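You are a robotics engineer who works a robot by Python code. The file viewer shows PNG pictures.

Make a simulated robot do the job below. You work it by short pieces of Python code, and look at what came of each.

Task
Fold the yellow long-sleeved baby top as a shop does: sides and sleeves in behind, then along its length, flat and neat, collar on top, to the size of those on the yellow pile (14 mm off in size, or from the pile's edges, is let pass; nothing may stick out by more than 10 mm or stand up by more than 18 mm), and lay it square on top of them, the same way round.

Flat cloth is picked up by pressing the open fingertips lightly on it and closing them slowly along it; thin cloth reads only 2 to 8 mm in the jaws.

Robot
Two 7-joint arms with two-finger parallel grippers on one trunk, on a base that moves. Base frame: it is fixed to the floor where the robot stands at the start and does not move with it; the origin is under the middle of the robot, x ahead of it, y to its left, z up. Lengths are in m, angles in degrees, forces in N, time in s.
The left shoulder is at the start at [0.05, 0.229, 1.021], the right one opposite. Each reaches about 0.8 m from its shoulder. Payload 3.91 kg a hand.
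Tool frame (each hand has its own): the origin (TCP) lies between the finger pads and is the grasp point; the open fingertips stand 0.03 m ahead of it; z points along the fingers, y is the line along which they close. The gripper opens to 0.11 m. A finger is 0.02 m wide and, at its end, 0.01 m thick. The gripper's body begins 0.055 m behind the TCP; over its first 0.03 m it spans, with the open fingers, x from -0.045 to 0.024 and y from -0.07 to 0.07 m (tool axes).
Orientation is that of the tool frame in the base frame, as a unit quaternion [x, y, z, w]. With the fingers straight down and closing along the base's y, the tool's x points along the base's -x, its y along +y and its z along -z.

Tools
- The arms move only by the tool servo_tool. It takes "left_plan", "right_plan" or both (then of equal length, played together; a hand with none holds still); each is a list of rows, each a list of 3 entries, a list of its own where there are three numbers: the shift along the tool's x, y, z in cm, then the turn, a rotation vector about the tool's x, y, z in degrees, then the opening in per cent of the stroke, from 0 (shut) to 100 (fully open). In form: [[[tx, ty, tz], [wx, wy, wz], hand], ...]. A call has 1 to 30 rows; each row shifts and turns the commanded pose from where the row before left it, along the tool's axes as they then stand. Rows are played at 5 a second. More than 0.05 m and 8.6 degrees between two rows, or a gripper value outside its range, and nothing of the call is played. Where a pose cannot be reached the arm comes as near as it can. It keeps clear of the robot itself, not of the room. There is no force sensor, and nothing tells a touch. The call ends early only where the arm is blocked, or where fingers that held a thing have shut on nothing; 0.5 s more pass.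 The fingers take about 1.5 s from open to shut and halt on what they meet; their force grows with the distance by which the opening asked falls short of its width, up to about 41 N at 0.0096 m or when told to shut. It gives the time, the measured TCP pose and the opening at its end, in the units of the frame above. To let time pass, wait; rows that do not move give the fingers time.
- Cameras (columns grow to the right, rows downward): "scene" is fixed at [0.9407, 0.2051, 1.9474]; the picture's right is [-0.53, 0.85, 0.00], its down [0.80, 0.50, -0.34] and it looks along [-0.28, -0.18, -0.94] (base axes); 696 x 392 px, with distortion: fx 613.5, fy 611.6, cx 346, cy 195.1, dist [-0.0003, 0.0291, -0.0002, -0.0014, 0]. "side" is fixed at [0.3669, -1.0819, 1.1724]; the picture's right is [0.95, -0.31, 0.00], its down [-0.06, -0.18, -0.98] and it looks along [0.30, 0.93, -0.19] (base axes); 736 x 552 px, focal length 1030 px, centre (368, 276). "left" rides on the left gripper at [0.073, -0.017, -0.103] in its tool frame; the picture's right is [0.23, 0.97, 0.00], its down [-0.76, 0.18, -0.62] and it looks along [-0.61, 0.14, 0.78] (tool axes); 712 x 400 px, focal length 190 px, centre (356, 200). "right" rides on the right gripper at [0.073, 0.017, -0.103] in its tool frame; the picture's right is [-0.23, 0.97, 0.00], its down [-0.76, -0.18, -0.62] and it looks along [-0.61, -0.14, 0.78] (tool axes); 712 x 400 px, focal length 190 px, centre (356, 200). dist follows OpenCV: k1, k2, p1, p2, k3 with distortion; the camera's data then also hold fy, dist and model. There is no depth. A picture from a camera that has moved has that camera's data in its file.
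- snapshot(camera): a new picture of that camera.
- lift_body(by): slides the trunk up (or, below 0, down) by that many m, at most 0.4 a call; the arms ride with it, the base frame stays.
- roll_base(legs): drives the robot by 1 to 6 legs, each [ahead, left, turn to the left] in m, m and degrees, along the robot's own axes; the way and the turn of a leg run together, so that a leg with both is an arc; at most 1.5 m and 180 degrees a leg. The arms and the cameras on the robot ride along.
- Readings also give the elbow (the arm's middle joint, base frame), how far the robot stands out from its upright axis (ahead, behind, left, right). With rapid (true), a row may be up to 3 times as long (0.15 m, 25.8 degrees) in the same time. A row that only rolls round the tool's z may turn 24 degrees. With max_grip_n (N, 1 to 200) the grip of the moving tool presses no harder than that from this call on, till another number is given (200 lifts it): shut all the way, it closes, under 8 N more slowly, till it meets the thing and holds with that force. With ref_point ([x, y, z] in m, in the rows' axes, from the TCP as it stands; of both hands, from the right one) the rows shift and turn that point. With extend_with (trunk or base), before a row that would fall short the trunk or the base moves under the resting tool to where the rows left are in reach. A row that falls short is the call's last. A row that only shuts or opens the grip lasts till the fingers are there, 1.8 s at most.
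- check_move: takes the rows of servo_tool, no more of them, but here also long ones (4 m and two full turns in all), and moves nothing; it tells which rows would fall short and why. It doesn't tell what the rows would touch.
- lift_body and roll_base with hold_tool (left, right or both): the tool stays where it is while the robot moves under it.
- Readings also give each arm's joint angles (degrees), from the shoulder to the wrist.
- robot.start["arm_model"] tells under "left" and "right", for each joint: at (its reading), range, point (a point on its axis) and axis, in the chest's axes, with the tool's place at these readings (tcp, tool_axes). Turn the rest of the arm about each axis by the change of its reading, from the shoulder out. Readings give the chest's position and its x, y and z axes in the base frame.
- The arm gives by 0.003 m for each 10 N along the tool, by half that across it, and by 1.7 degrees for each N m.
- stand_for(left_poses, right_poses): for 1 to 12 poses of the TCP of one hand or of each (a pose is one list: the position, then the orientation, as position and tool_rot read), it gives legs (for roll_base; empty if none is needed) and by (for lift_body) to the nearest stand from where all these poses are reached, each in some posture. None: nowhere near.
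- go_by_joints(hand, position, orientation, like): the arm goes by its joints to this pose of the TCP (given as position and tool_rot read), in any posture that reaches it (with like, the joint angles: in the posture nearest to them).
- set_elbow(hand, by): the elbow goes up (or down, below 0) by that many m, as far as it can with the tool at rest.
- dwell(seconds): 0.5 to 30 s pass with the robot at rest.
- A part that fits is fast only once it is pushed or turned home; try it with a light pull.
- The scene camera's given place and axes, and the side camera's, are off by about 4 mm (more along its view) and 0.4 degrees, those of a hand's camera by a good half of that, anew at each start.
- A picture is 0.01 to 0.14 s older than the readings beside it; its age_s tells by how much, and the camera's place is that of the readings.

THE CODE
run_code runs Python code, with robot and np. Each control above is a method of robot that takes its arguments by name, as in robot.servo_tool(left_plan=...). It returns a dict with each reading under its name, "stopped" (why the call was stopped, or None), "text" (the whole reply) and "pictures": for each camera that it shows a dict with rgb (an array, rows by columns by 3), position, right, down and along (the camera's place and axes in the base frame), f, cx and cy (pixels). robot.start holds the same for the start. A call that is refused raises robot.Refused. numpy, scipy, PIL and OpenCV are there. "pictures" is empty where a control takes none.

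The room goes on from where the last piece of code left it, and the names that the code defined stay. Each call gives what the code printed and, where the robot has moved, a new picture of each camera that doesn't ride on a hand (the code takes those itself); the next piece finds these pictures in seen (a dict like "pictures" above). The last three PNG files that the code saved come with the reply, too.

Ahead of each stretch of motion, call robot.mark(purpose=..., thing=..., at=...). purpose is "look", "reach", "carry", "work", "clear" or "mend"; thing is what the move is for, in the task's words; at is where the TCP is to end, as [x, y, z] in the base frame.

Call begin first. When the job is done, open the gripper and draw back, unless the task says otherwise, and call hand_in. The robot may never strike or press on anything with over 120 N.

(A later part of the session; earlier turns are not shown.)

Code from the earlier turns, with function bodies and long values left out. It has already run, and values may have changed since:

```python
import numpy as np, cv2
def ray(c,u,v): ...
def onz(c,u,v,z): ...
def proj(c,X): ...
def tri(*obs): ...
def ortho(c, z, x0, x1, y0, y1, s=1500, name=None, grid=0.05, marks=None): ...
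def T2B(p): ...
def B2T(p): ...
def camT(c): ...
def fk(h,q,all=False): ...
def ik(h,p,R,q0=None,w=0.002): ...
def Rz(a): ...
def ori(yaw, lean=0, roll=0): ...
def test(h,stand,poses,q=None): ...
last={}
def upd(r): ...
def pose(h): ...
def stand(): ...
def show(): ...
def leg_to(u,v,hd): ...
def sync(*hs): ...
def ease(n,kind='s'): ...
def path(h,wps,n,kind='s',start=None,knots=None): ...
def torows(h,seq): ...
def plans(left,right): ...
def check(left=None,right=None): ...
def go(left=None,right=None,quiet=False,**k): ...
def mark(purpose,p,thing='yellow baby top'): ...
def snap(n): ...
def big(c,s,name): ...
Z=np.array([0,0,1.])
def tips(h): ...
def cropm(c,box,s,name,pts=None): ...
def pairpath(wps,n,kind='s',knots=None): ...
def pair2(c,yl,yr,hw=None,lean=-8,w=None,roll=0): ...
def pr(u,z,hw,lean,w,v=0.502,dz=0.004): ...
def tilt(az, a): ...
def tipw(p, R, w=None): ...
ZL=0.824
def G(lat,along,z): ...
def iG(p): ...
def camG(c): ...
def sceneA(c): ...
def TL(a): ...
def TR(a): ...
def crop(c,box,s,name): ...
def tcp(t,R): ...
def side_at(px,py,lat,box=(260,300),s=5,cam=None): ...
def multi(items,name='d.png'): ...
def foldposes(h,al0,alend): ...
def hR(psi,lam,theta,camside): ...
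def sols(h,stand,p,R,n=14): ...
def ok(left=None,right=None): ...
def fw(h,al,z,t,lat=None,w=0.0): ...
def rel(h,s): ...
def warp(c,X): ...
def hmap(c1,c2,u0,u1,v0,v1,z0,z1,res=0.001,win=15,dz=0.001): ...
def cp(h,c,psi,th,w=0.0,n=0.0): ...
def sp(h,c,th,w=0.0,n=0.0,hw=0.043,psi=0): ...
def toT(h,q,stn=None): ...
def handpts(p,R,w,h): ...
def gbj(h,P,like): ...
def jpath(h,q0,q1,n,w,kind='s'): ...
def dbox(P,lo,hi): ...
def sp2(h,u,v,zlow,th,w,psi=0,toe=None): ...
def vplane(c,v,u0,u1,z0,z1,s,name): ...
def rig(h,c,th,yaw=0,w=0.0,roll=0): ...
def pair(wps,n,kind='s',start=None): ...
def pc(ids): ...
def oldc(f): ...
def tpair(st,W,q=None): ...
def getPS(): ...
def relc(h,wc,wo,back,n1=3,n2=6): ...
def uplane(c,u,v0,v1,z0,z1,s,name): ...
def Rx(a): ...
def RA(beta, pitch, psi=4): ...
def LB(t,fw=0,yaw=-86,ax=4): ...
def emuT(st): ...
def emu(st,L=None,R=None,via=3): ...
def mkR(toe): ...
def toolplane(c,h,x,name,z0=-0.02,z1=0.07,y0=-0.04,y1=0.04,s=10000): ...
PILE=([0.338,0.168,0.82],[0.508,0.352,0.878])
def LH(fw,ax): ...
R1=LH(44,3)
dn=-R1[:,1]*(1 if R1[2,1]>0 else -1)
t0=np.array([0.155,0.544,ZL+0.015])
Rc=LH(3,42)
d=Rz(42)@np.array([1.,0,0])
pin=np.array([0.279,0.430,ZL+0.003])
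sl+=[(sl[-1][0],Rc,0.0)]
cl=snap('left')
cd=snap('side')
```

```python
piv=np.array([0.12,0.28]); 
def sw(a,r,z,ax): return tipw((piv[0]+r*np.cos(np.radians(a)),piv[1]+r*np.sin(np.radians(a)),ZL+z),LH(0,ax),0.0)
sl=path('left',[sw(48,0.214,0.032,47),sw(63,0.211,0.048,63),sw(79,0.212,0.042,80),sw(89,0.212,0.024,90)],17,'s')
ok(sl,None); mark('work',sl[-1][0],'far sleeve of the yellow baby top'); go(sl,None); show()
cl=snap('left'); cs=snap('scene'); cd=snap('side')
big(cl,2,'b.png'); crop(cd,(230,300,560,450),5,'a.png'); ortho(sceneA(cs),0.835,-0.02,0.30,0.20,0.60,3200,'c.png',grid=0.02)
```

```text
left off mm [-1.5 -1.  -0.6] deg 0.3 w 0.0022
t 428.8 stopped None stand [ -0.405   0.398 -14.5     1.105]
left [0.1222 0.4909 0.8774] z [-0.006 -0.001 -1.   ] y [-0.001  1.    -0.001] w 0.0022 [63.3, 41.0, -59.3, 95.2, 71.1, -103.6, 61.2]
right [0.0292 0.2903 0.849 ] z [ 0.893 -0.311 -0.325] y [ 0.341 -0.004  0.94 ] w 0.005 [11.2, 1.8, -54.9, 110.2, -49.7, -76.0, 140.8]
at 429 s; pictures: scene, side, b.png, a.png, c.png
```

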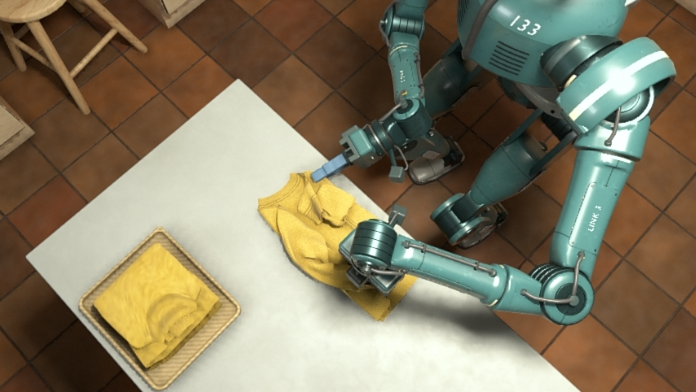

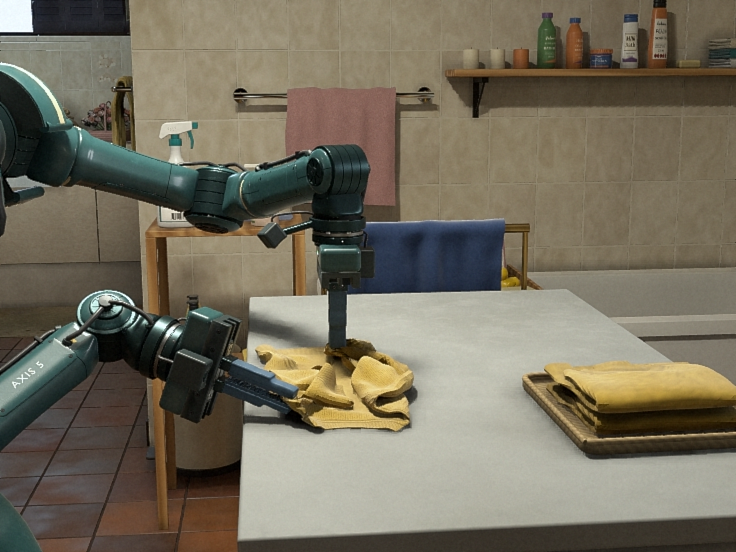

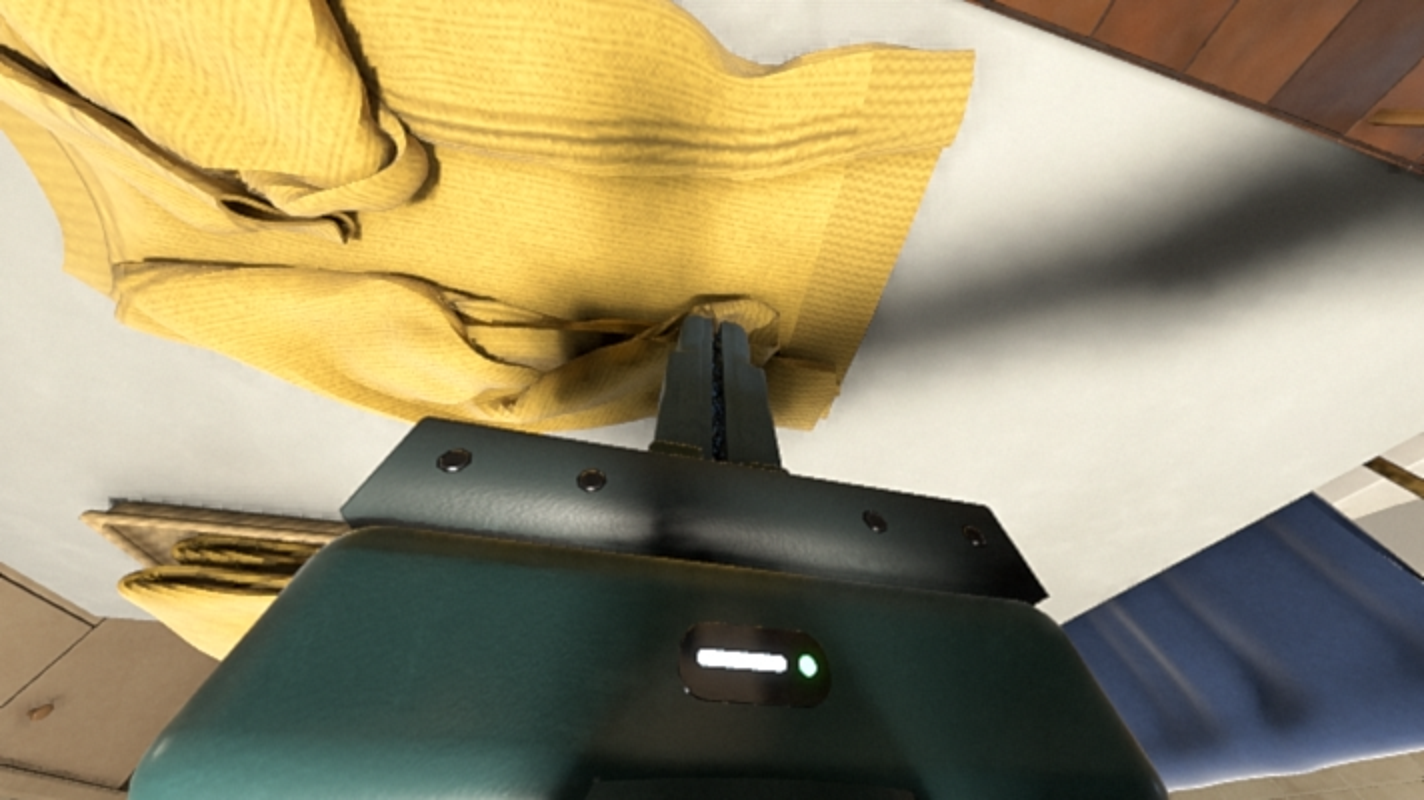

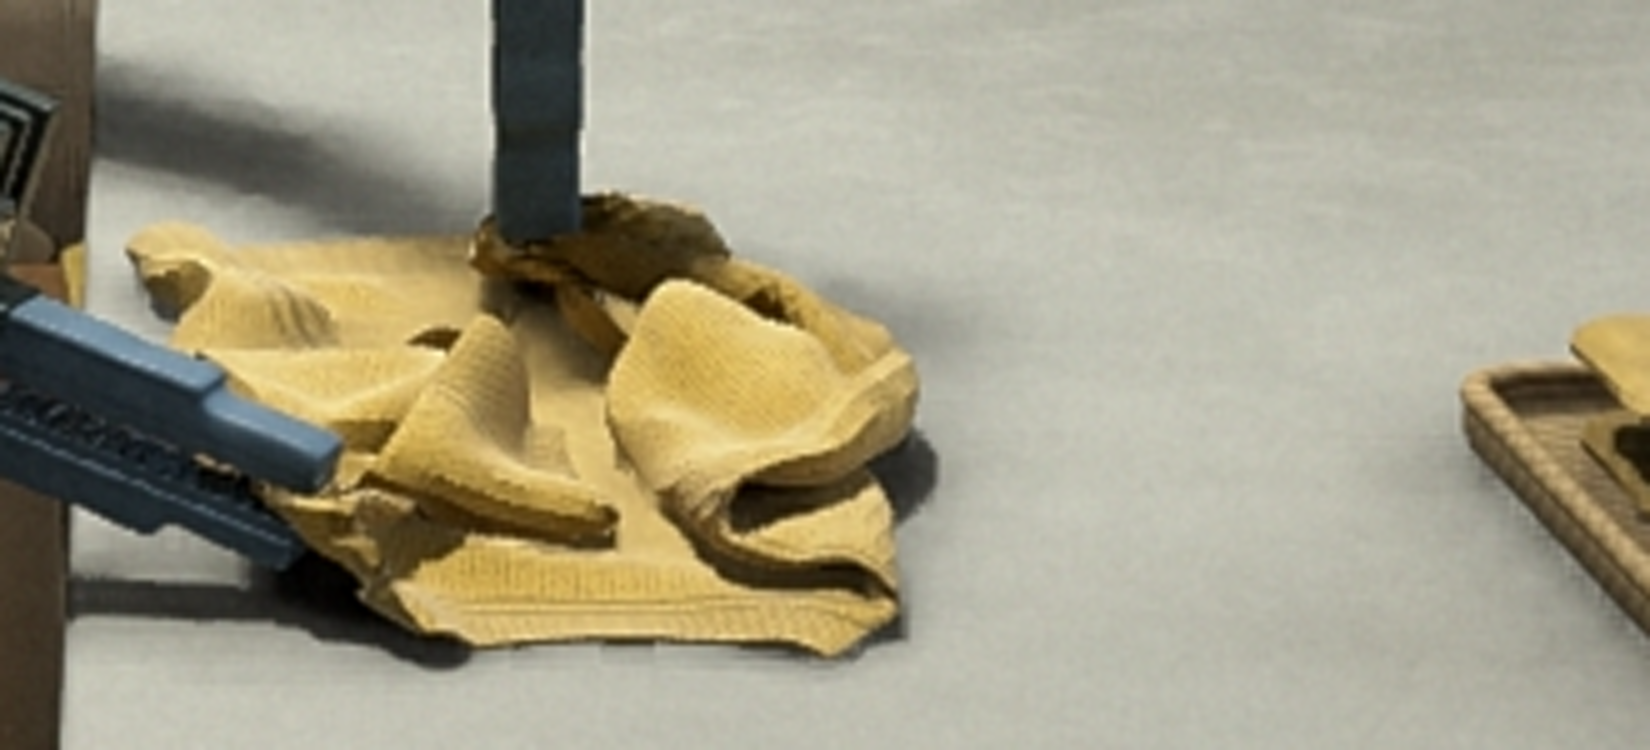

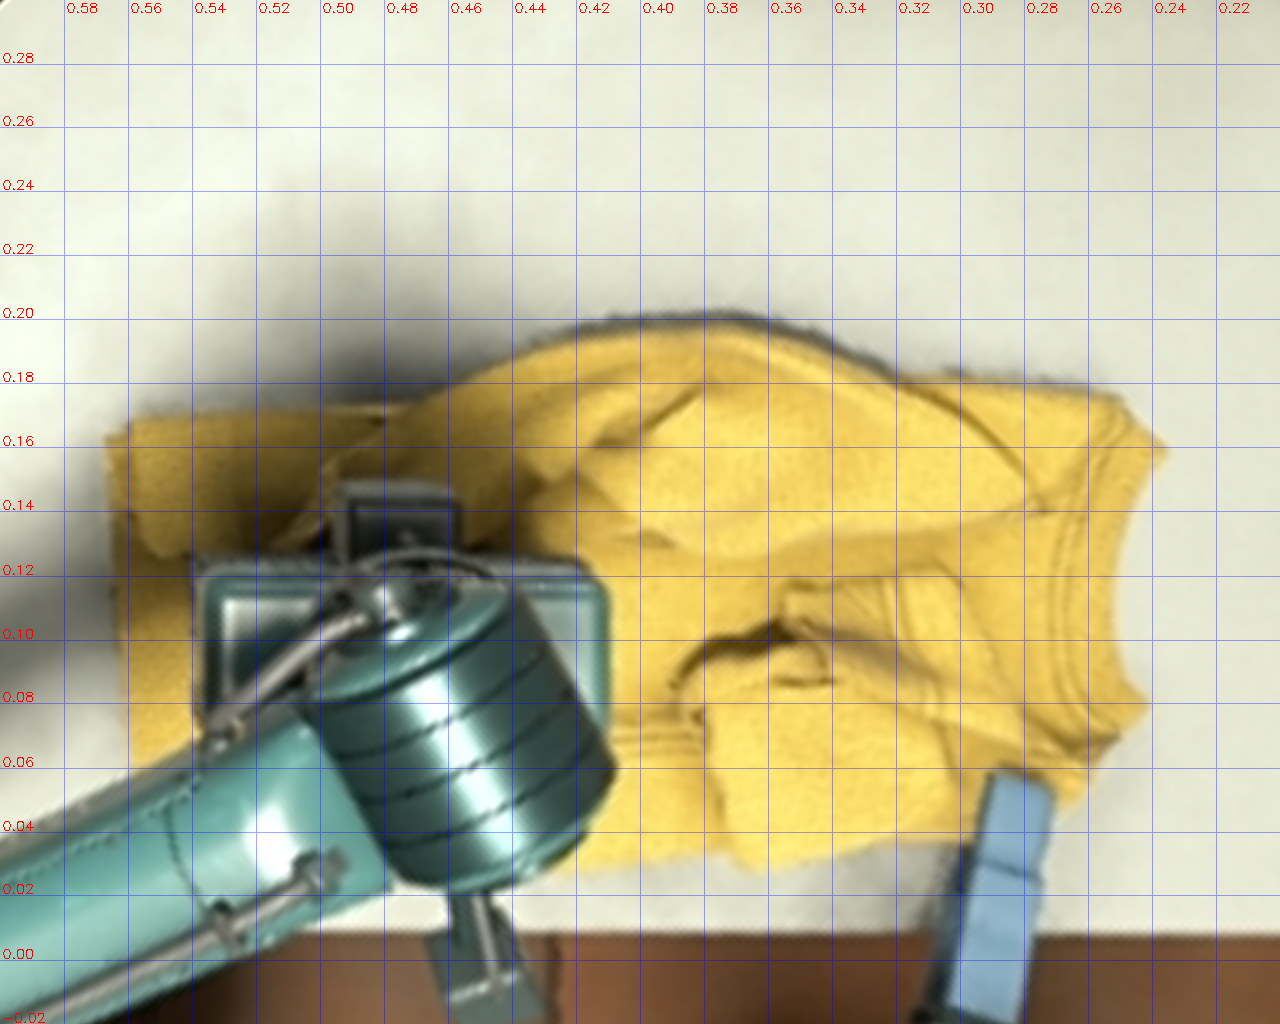

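```python
sl=path('left',[tipw((0.108,0.501,ZL+0.032),LH(0,98),0.0),tipw((0.092,0.506,ZL+0.022),LH(0,104),0.0)],7,'s')
ok(sl,None); go(sl,None); show()
cl=snap('left'); cs=snap('scene'); cd=snap('side')
big(cl,2,'b.png'); crop(cd,(230,300,560,450),5,'a.png'); ortho(sceneA(cs),0.835,-0.02,0.30,0.20,0.60,3200,'c.png',grid=0.02)
```

```text
left off mm [-1.  -0.8  0.2] deg 0.2 w 0.0022
t 430.7 stopped None stand [ -0.405   0.398 -14.5     1.106]
left [0.091  0.5052 0.8762] z [-0.001 -0.002 -1.   ] y [-0.243  0.97  -0.002] w 0.0022 [62.3, 46.6, -61.0, 104.1, 73.6, -102.0, 79.5]
right [0.0292 0.2903 0.8489] z [ 0.893 -0.311 -0.325] y [ 0.341 -0.004  0.94 ] w 0.005 [11.2, 1.9, -55.0, 110.1, -49.8, -75.9, 141.0]
at 431 s; pictures: scene, side, b.png, a.png, c.png
```

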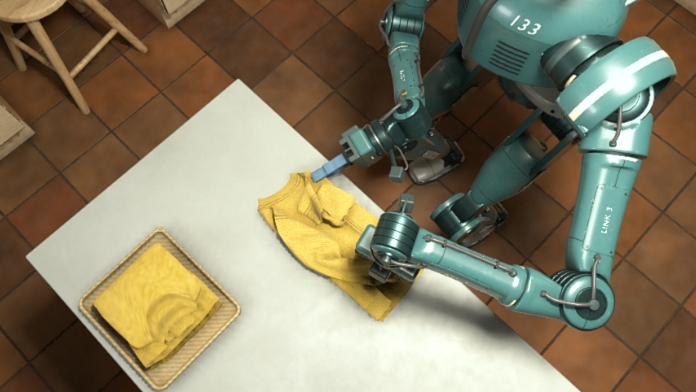

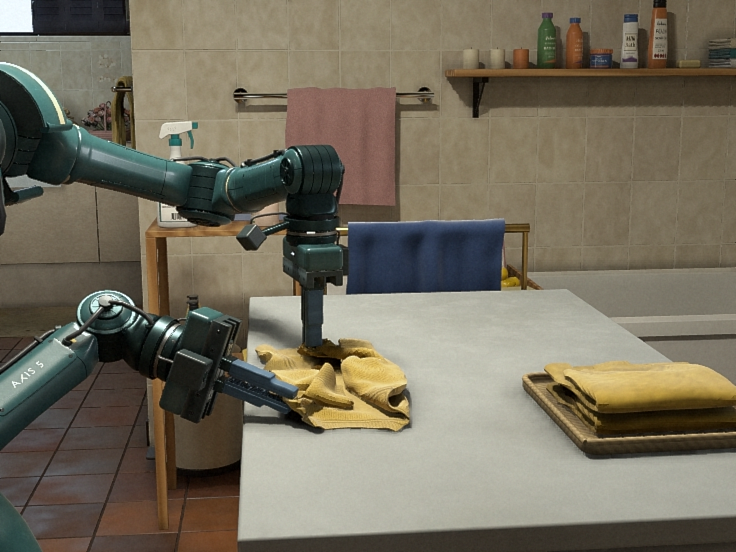

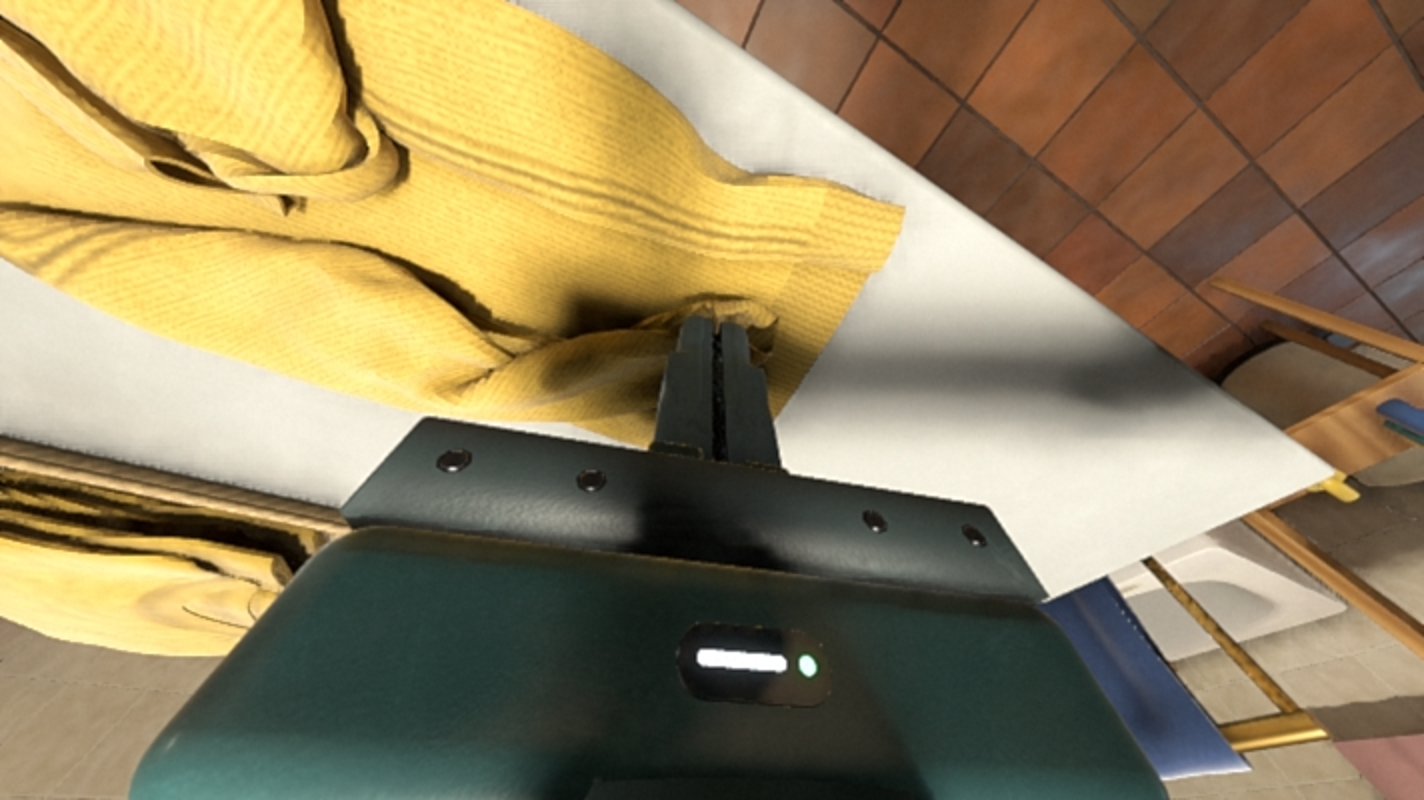

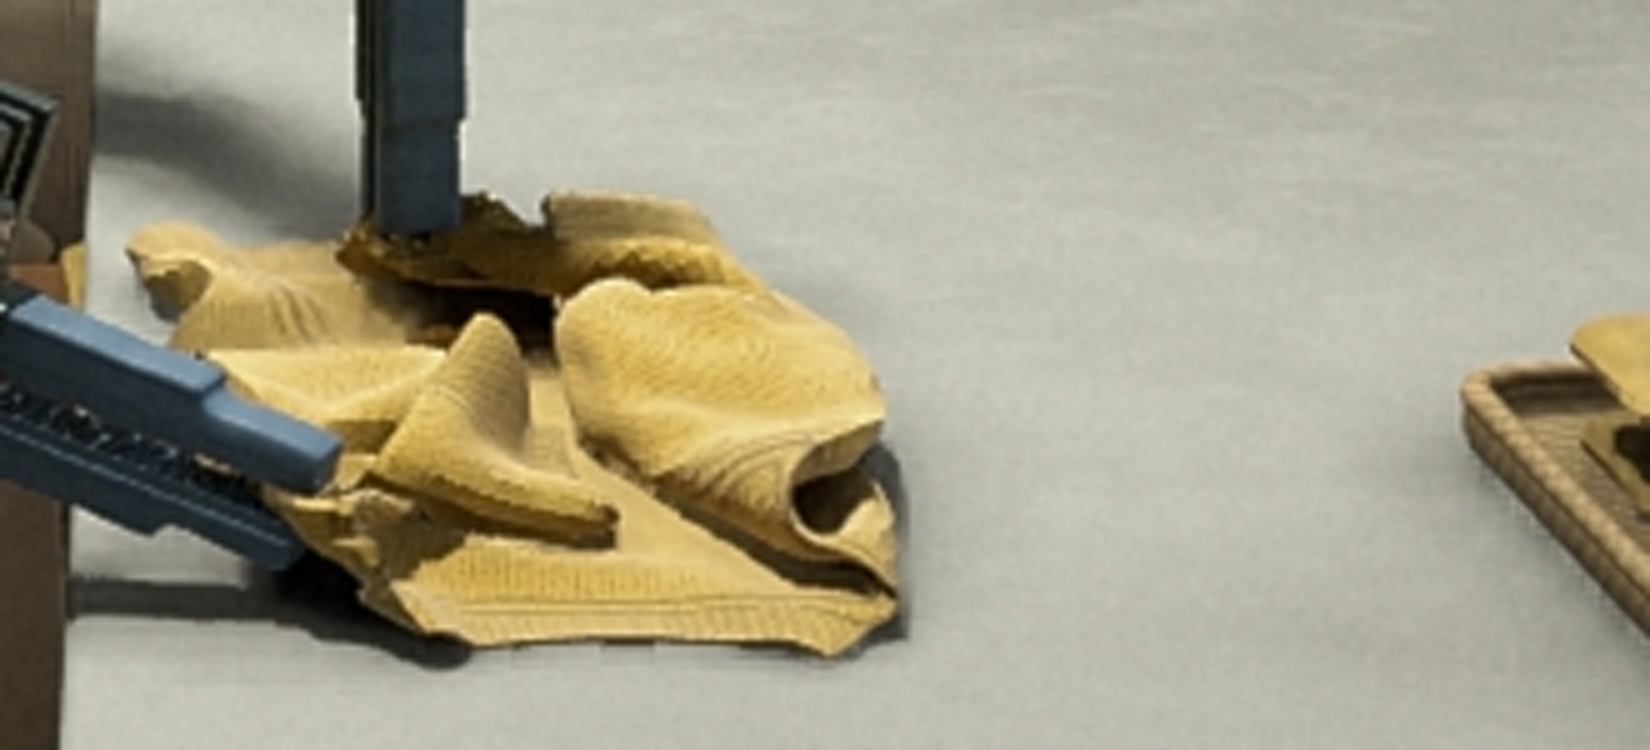

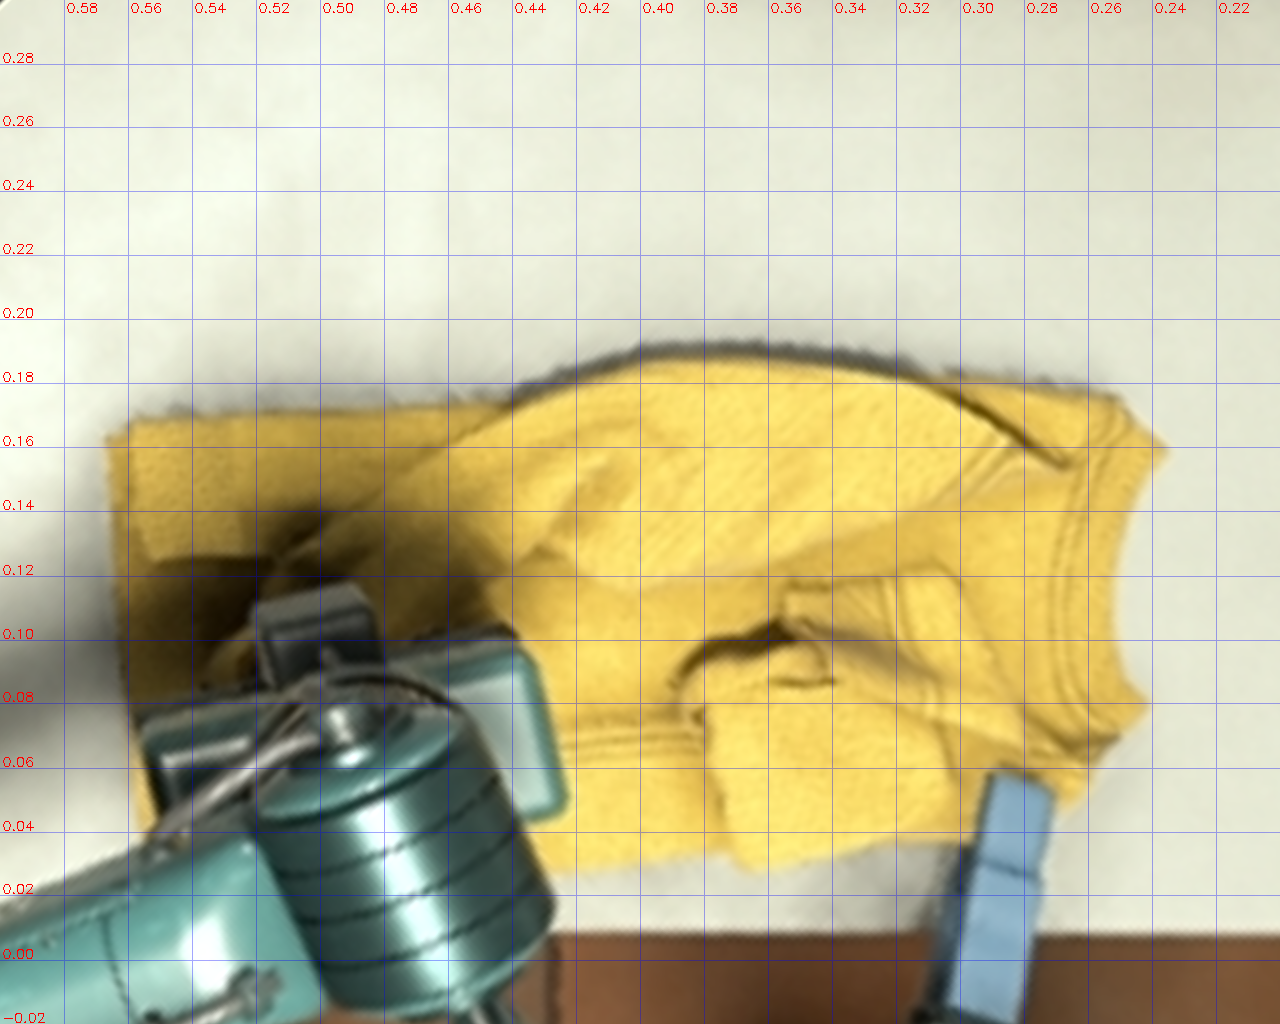

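```python
Rq=LH(0,104); d=Rz(104)@np.array([1.,0,0]); t0=np.array([0.091,0.506,ZL+0.007])
sl=path('left',[tipw(t0,Rq,0.0)],3,'s')
sl+=path('left',[tipw(t0+d*0.009+Z*0.001,Rq,0.021)],4,'l',start=sl[-1])
sl+=path('left',[tipw(t0+d*0.009+Z*0.03,LH(0,98),0.024),tipw((0.135,0.47,ZL+0.075),LH(0,55),0.028),tipw((0.175,0.42,ZL+0.075),LH(0,10),0.03)],17,'s',start=sl[-1])
ok(sl,None); mark('clear',sl[-1][0],'far sleeve of the yellow baby top'); go(sl,None); show()
cl=snap('left'); cs=snap('scene'); cd=snap('side')
big(cl,2,'b.png'); crop(cd,(230,300,460,450),7,'a.png'); ortho(sceneA(cs),0.835,-0.02,0.30,0.20,0.60,3200,'c.png',grid=0.02)
```

```text
left off mm [-0.7 -0.  -0.8] deg 0.2 w 0.0302
t 435.9 stopped None stand [ -0.405   0.398 -14.5     1.105]
left [0.1743 0.42   0.9282] z [ 0.001  0.002 -1.   ] y [0.984 0.176 0.001] w 0.0302 [80.6, 27.4, -71.5, 74.2, 77.8, -101.1, -21.1]
right [0.0293 0.2902 0.8489] z [ 0.893 -0.311 -0.325] y [ 0.341 -0.004  0.94 ] w 0.005 [11.2, 1.8, -54.9, 110.2, -49.7, -75.9, 140.8]
at 436 s; pictures: scene, side, b.png, a.png, c.png
```

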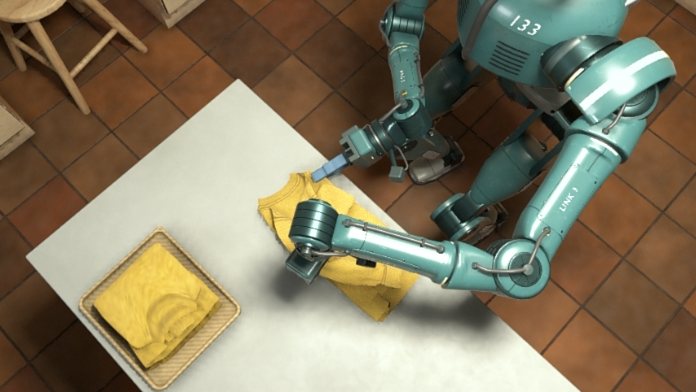

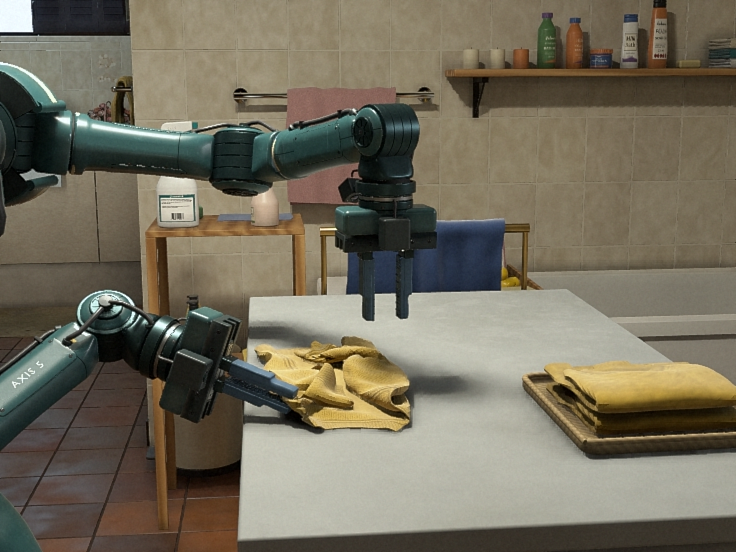

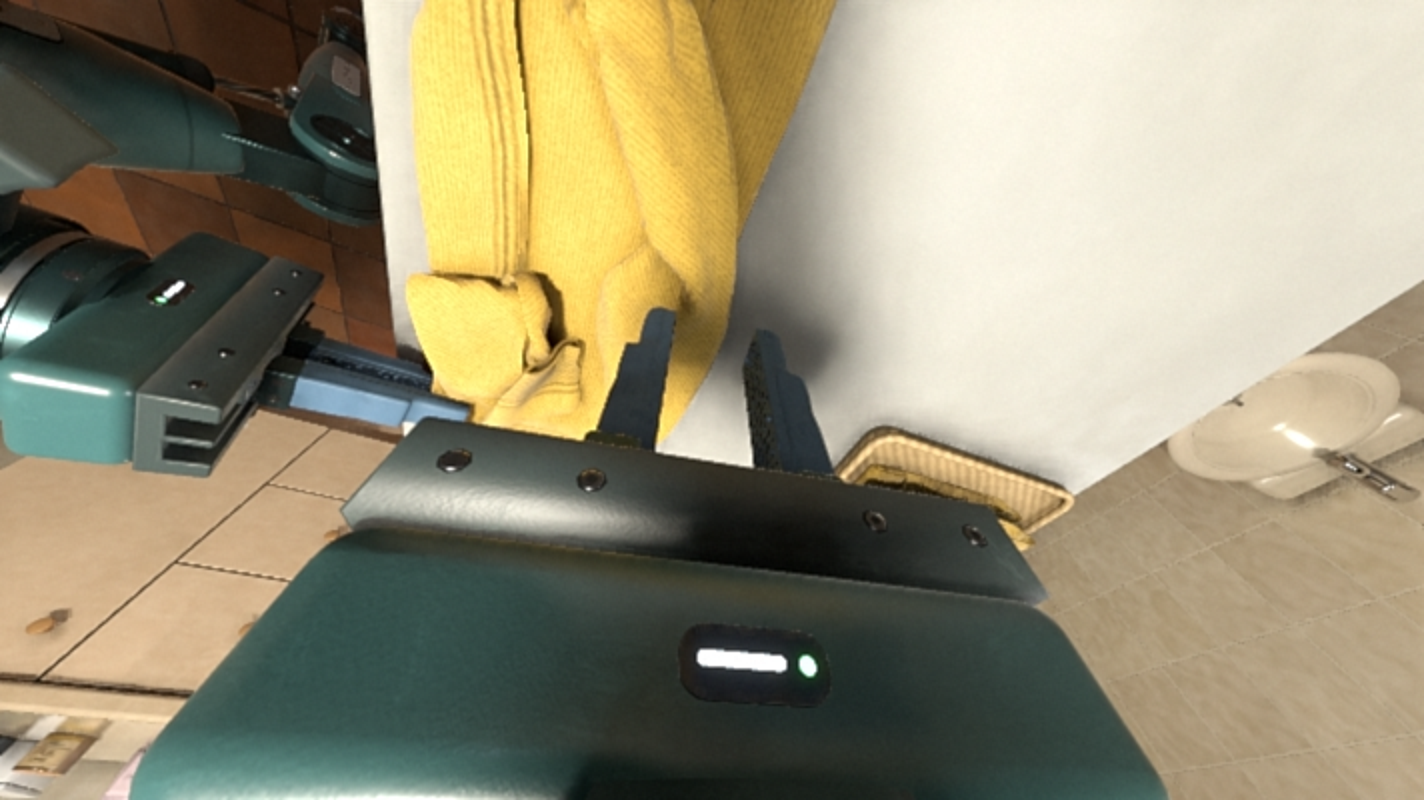

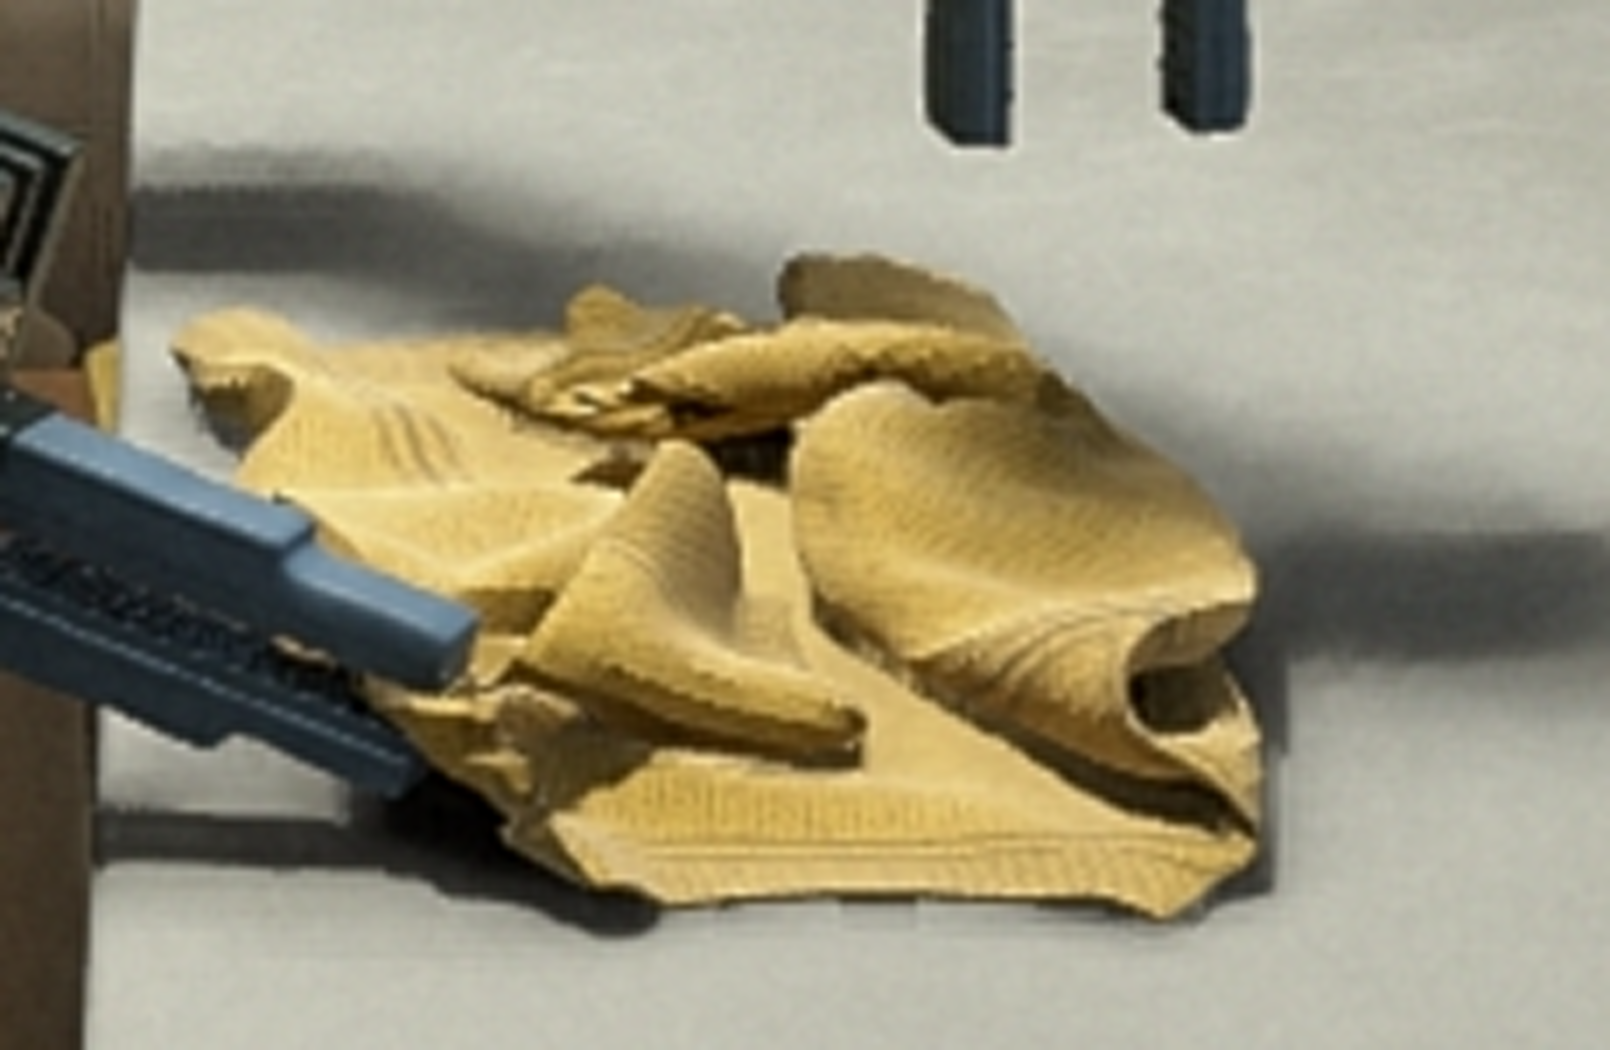

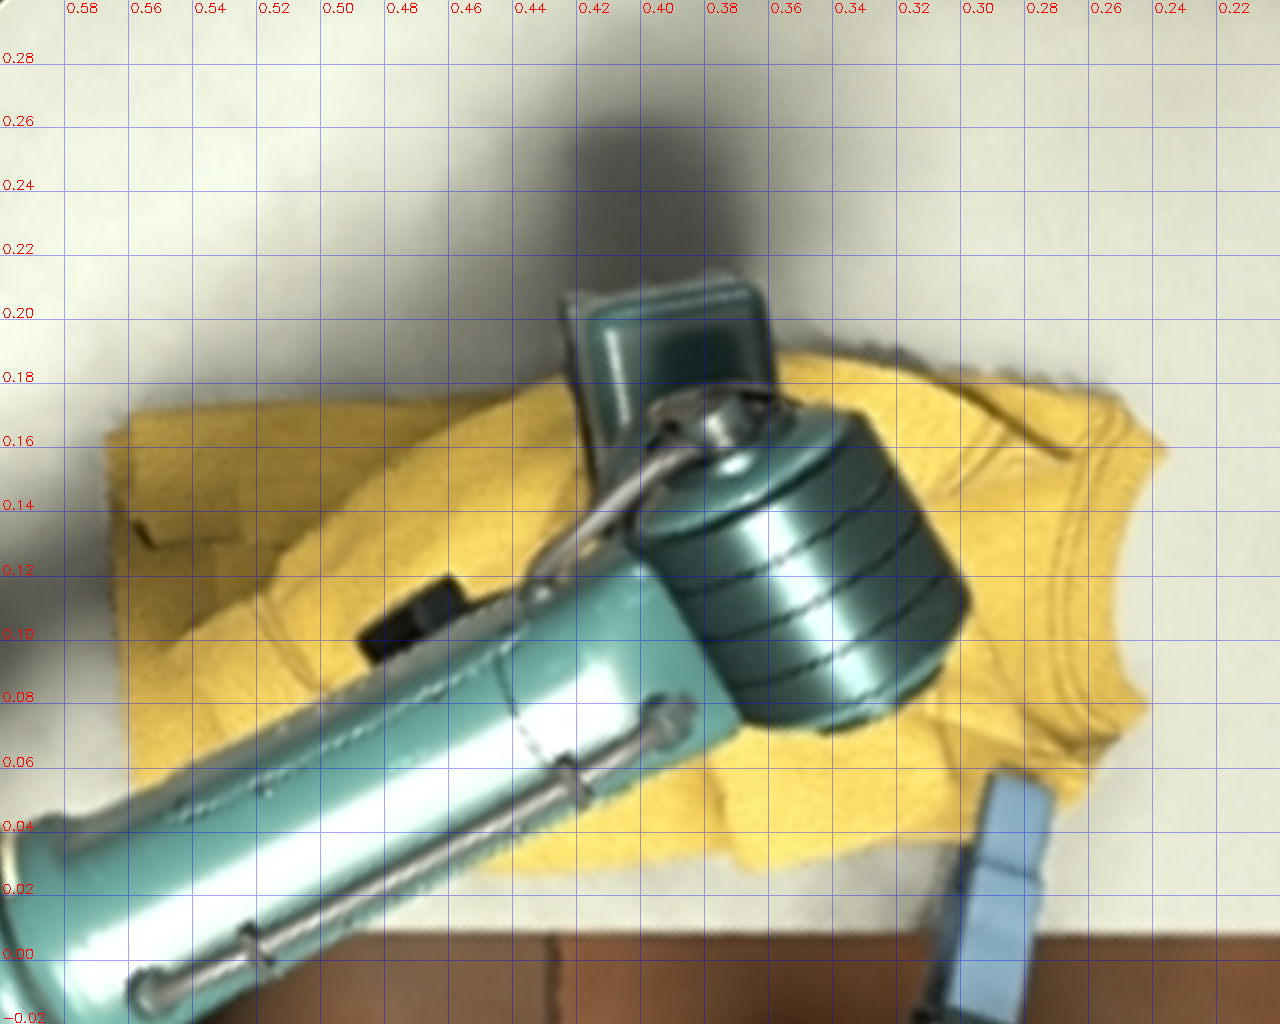

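```python
def sideV(px,py,v,c=None):
    p,d=ray(c or cd,px,py); X=p+d*(v-0.006-p[1])/d[1]; return np.round(X+[0.004,0.006,0.0064],4)   # in the left arm's reckoning
for nm,px,py,vs in[('hump',230+880/7,300+385/7,(0.39,0.41,0.43)),('inner',230+795/7,300+450/7,(0.39,0.41)),('outer',230+1250/7,300+580/7,(0.31,0.35)),('outer2',230+1170/7,300+480/7,(0.38,0.40)),('forearm',230+900/7,300+325/7,(0.45,0.47))]:
    print(nm,[sideV(px-0.4,py-0.4,v) for v in vs])
print(cl['position'])
ortho(cl,0.85,0.0,0.22,0.30,0.52,4500,'a.png',grid=0.01)
```

```text
hump [array([0.1299, 0.39  , 0.8664]), array([0.1317, 0.41  , 0.8609]), array([0.1334, 0.43  , 0.8554])]
inner [array([0.1159, 0.39  , 0.8557]), array([0.1174, 0.41  , 0.8501])]
outer [array([0.18  , 0.31  , 0.8557]), array([0.1857, 0.35  , 0.8435])]
outer2 [array([0.1766, 0.38  , 0.8517]), array([0.1792, 0.4   , 0.8459])]
forearm [array([0.1387, 0.45  , 0.8605]), array([0.1406, 0.47  , 0.8552])]
[0.14348962 0.48945213 1.0309    ]
at 436 s; pictures: a.png
```

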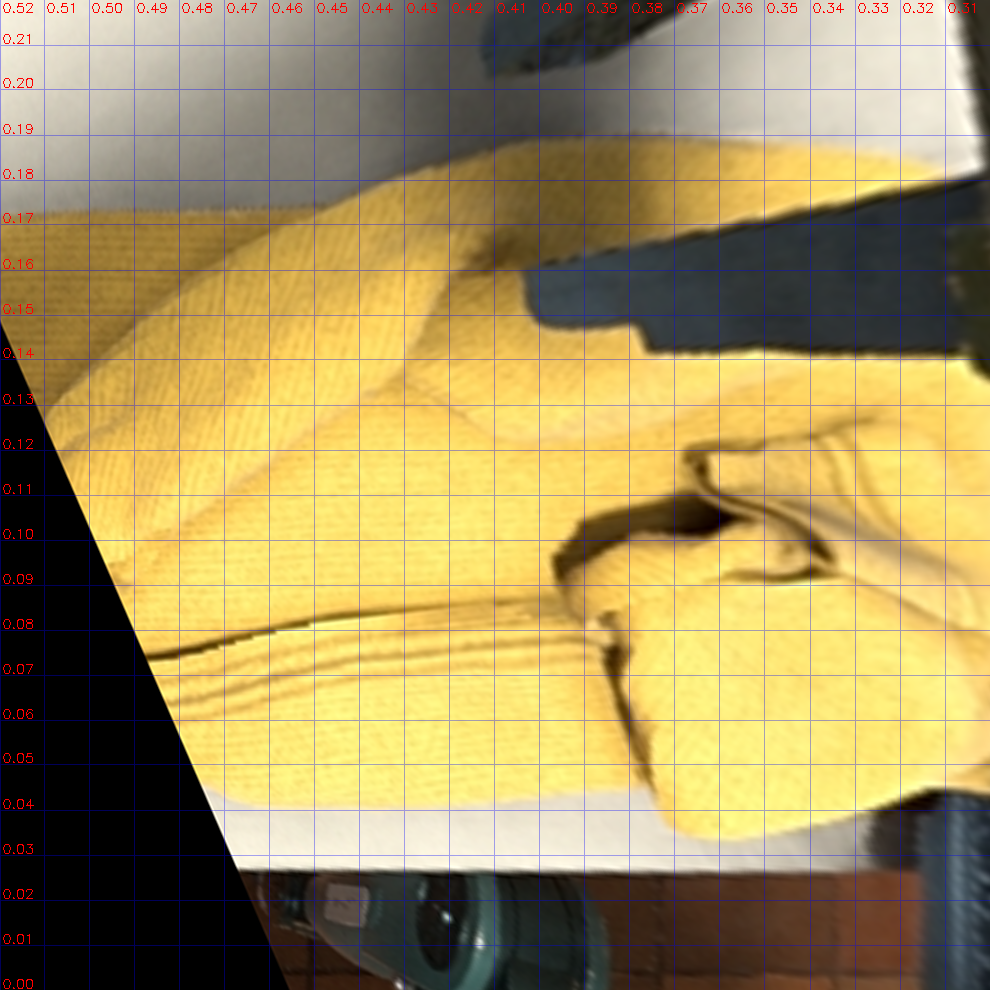

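```python
Rp=LH(0,5)
sl=path('left',[tipw((0.135,0.405,ZL+0.052),Rp,0.034),tipw((0.131,0.402,ZL+0.021),Rp,0.034)],8,'s')
sl+=path('left',[tipw((0.127,0.402,ZL+0.021),Rp,0.003)],7,'l',start=sl[-1]); sl+=[(sl[-1][0],Rp,0.0)]
ok(sl,None); mark('work',sl[-1][0],'far sleeve of the yellow baby top'); go(sl,None)
if last['left_grip_width']>0.0012:
    sl=path('left',[tipw((0.120,0.401,ZL+0.027),LH(6,5),0.0),tipw((0.108,0.40,ZL+0.022),LH(14,5),0.0)],6,'s'); ok(sl,None); go(sl,None)
show()
cl=snap('left'); cs=snap('scene'); cd=snap('side')
big(cl,2,'b.png'); crop(cd,(230,300,460,450),7,'a.png'); ortho(sceneA(cs),0.835,-0.02,0.30,0.20,0.60,3200,'c.png',grid=0.02)
```

```text
left off mm [-1.2 -1.6 -0.3] deg 0.2 w 0.0034
left off mm [-1.4 -1.  -0.2] deg 0.3 w 0.0034
t 442.8 stopped None stand [ -0.405   0.398 -14.5     1.105]
left [0.0994 0.3984 0.8749] z [ 0.236  0.023 -0.971] y [0.968 0.086 0.238] w 0.0034 [74.0, 32.1, -78.1, 101.5, 63.5, -95.0, -4.3]
right [0.0292 0.2902 0.8489] z [ 0.893 -0.311 -0.325] y [ 0.341 -0.004  0.94 ] w 0.005 [11.2, 1.8, -54.9, 110.2, -49.7, -76.0, 140.8]
at 443 s; pictures: scene, side, b.png, a.png, c.png
```

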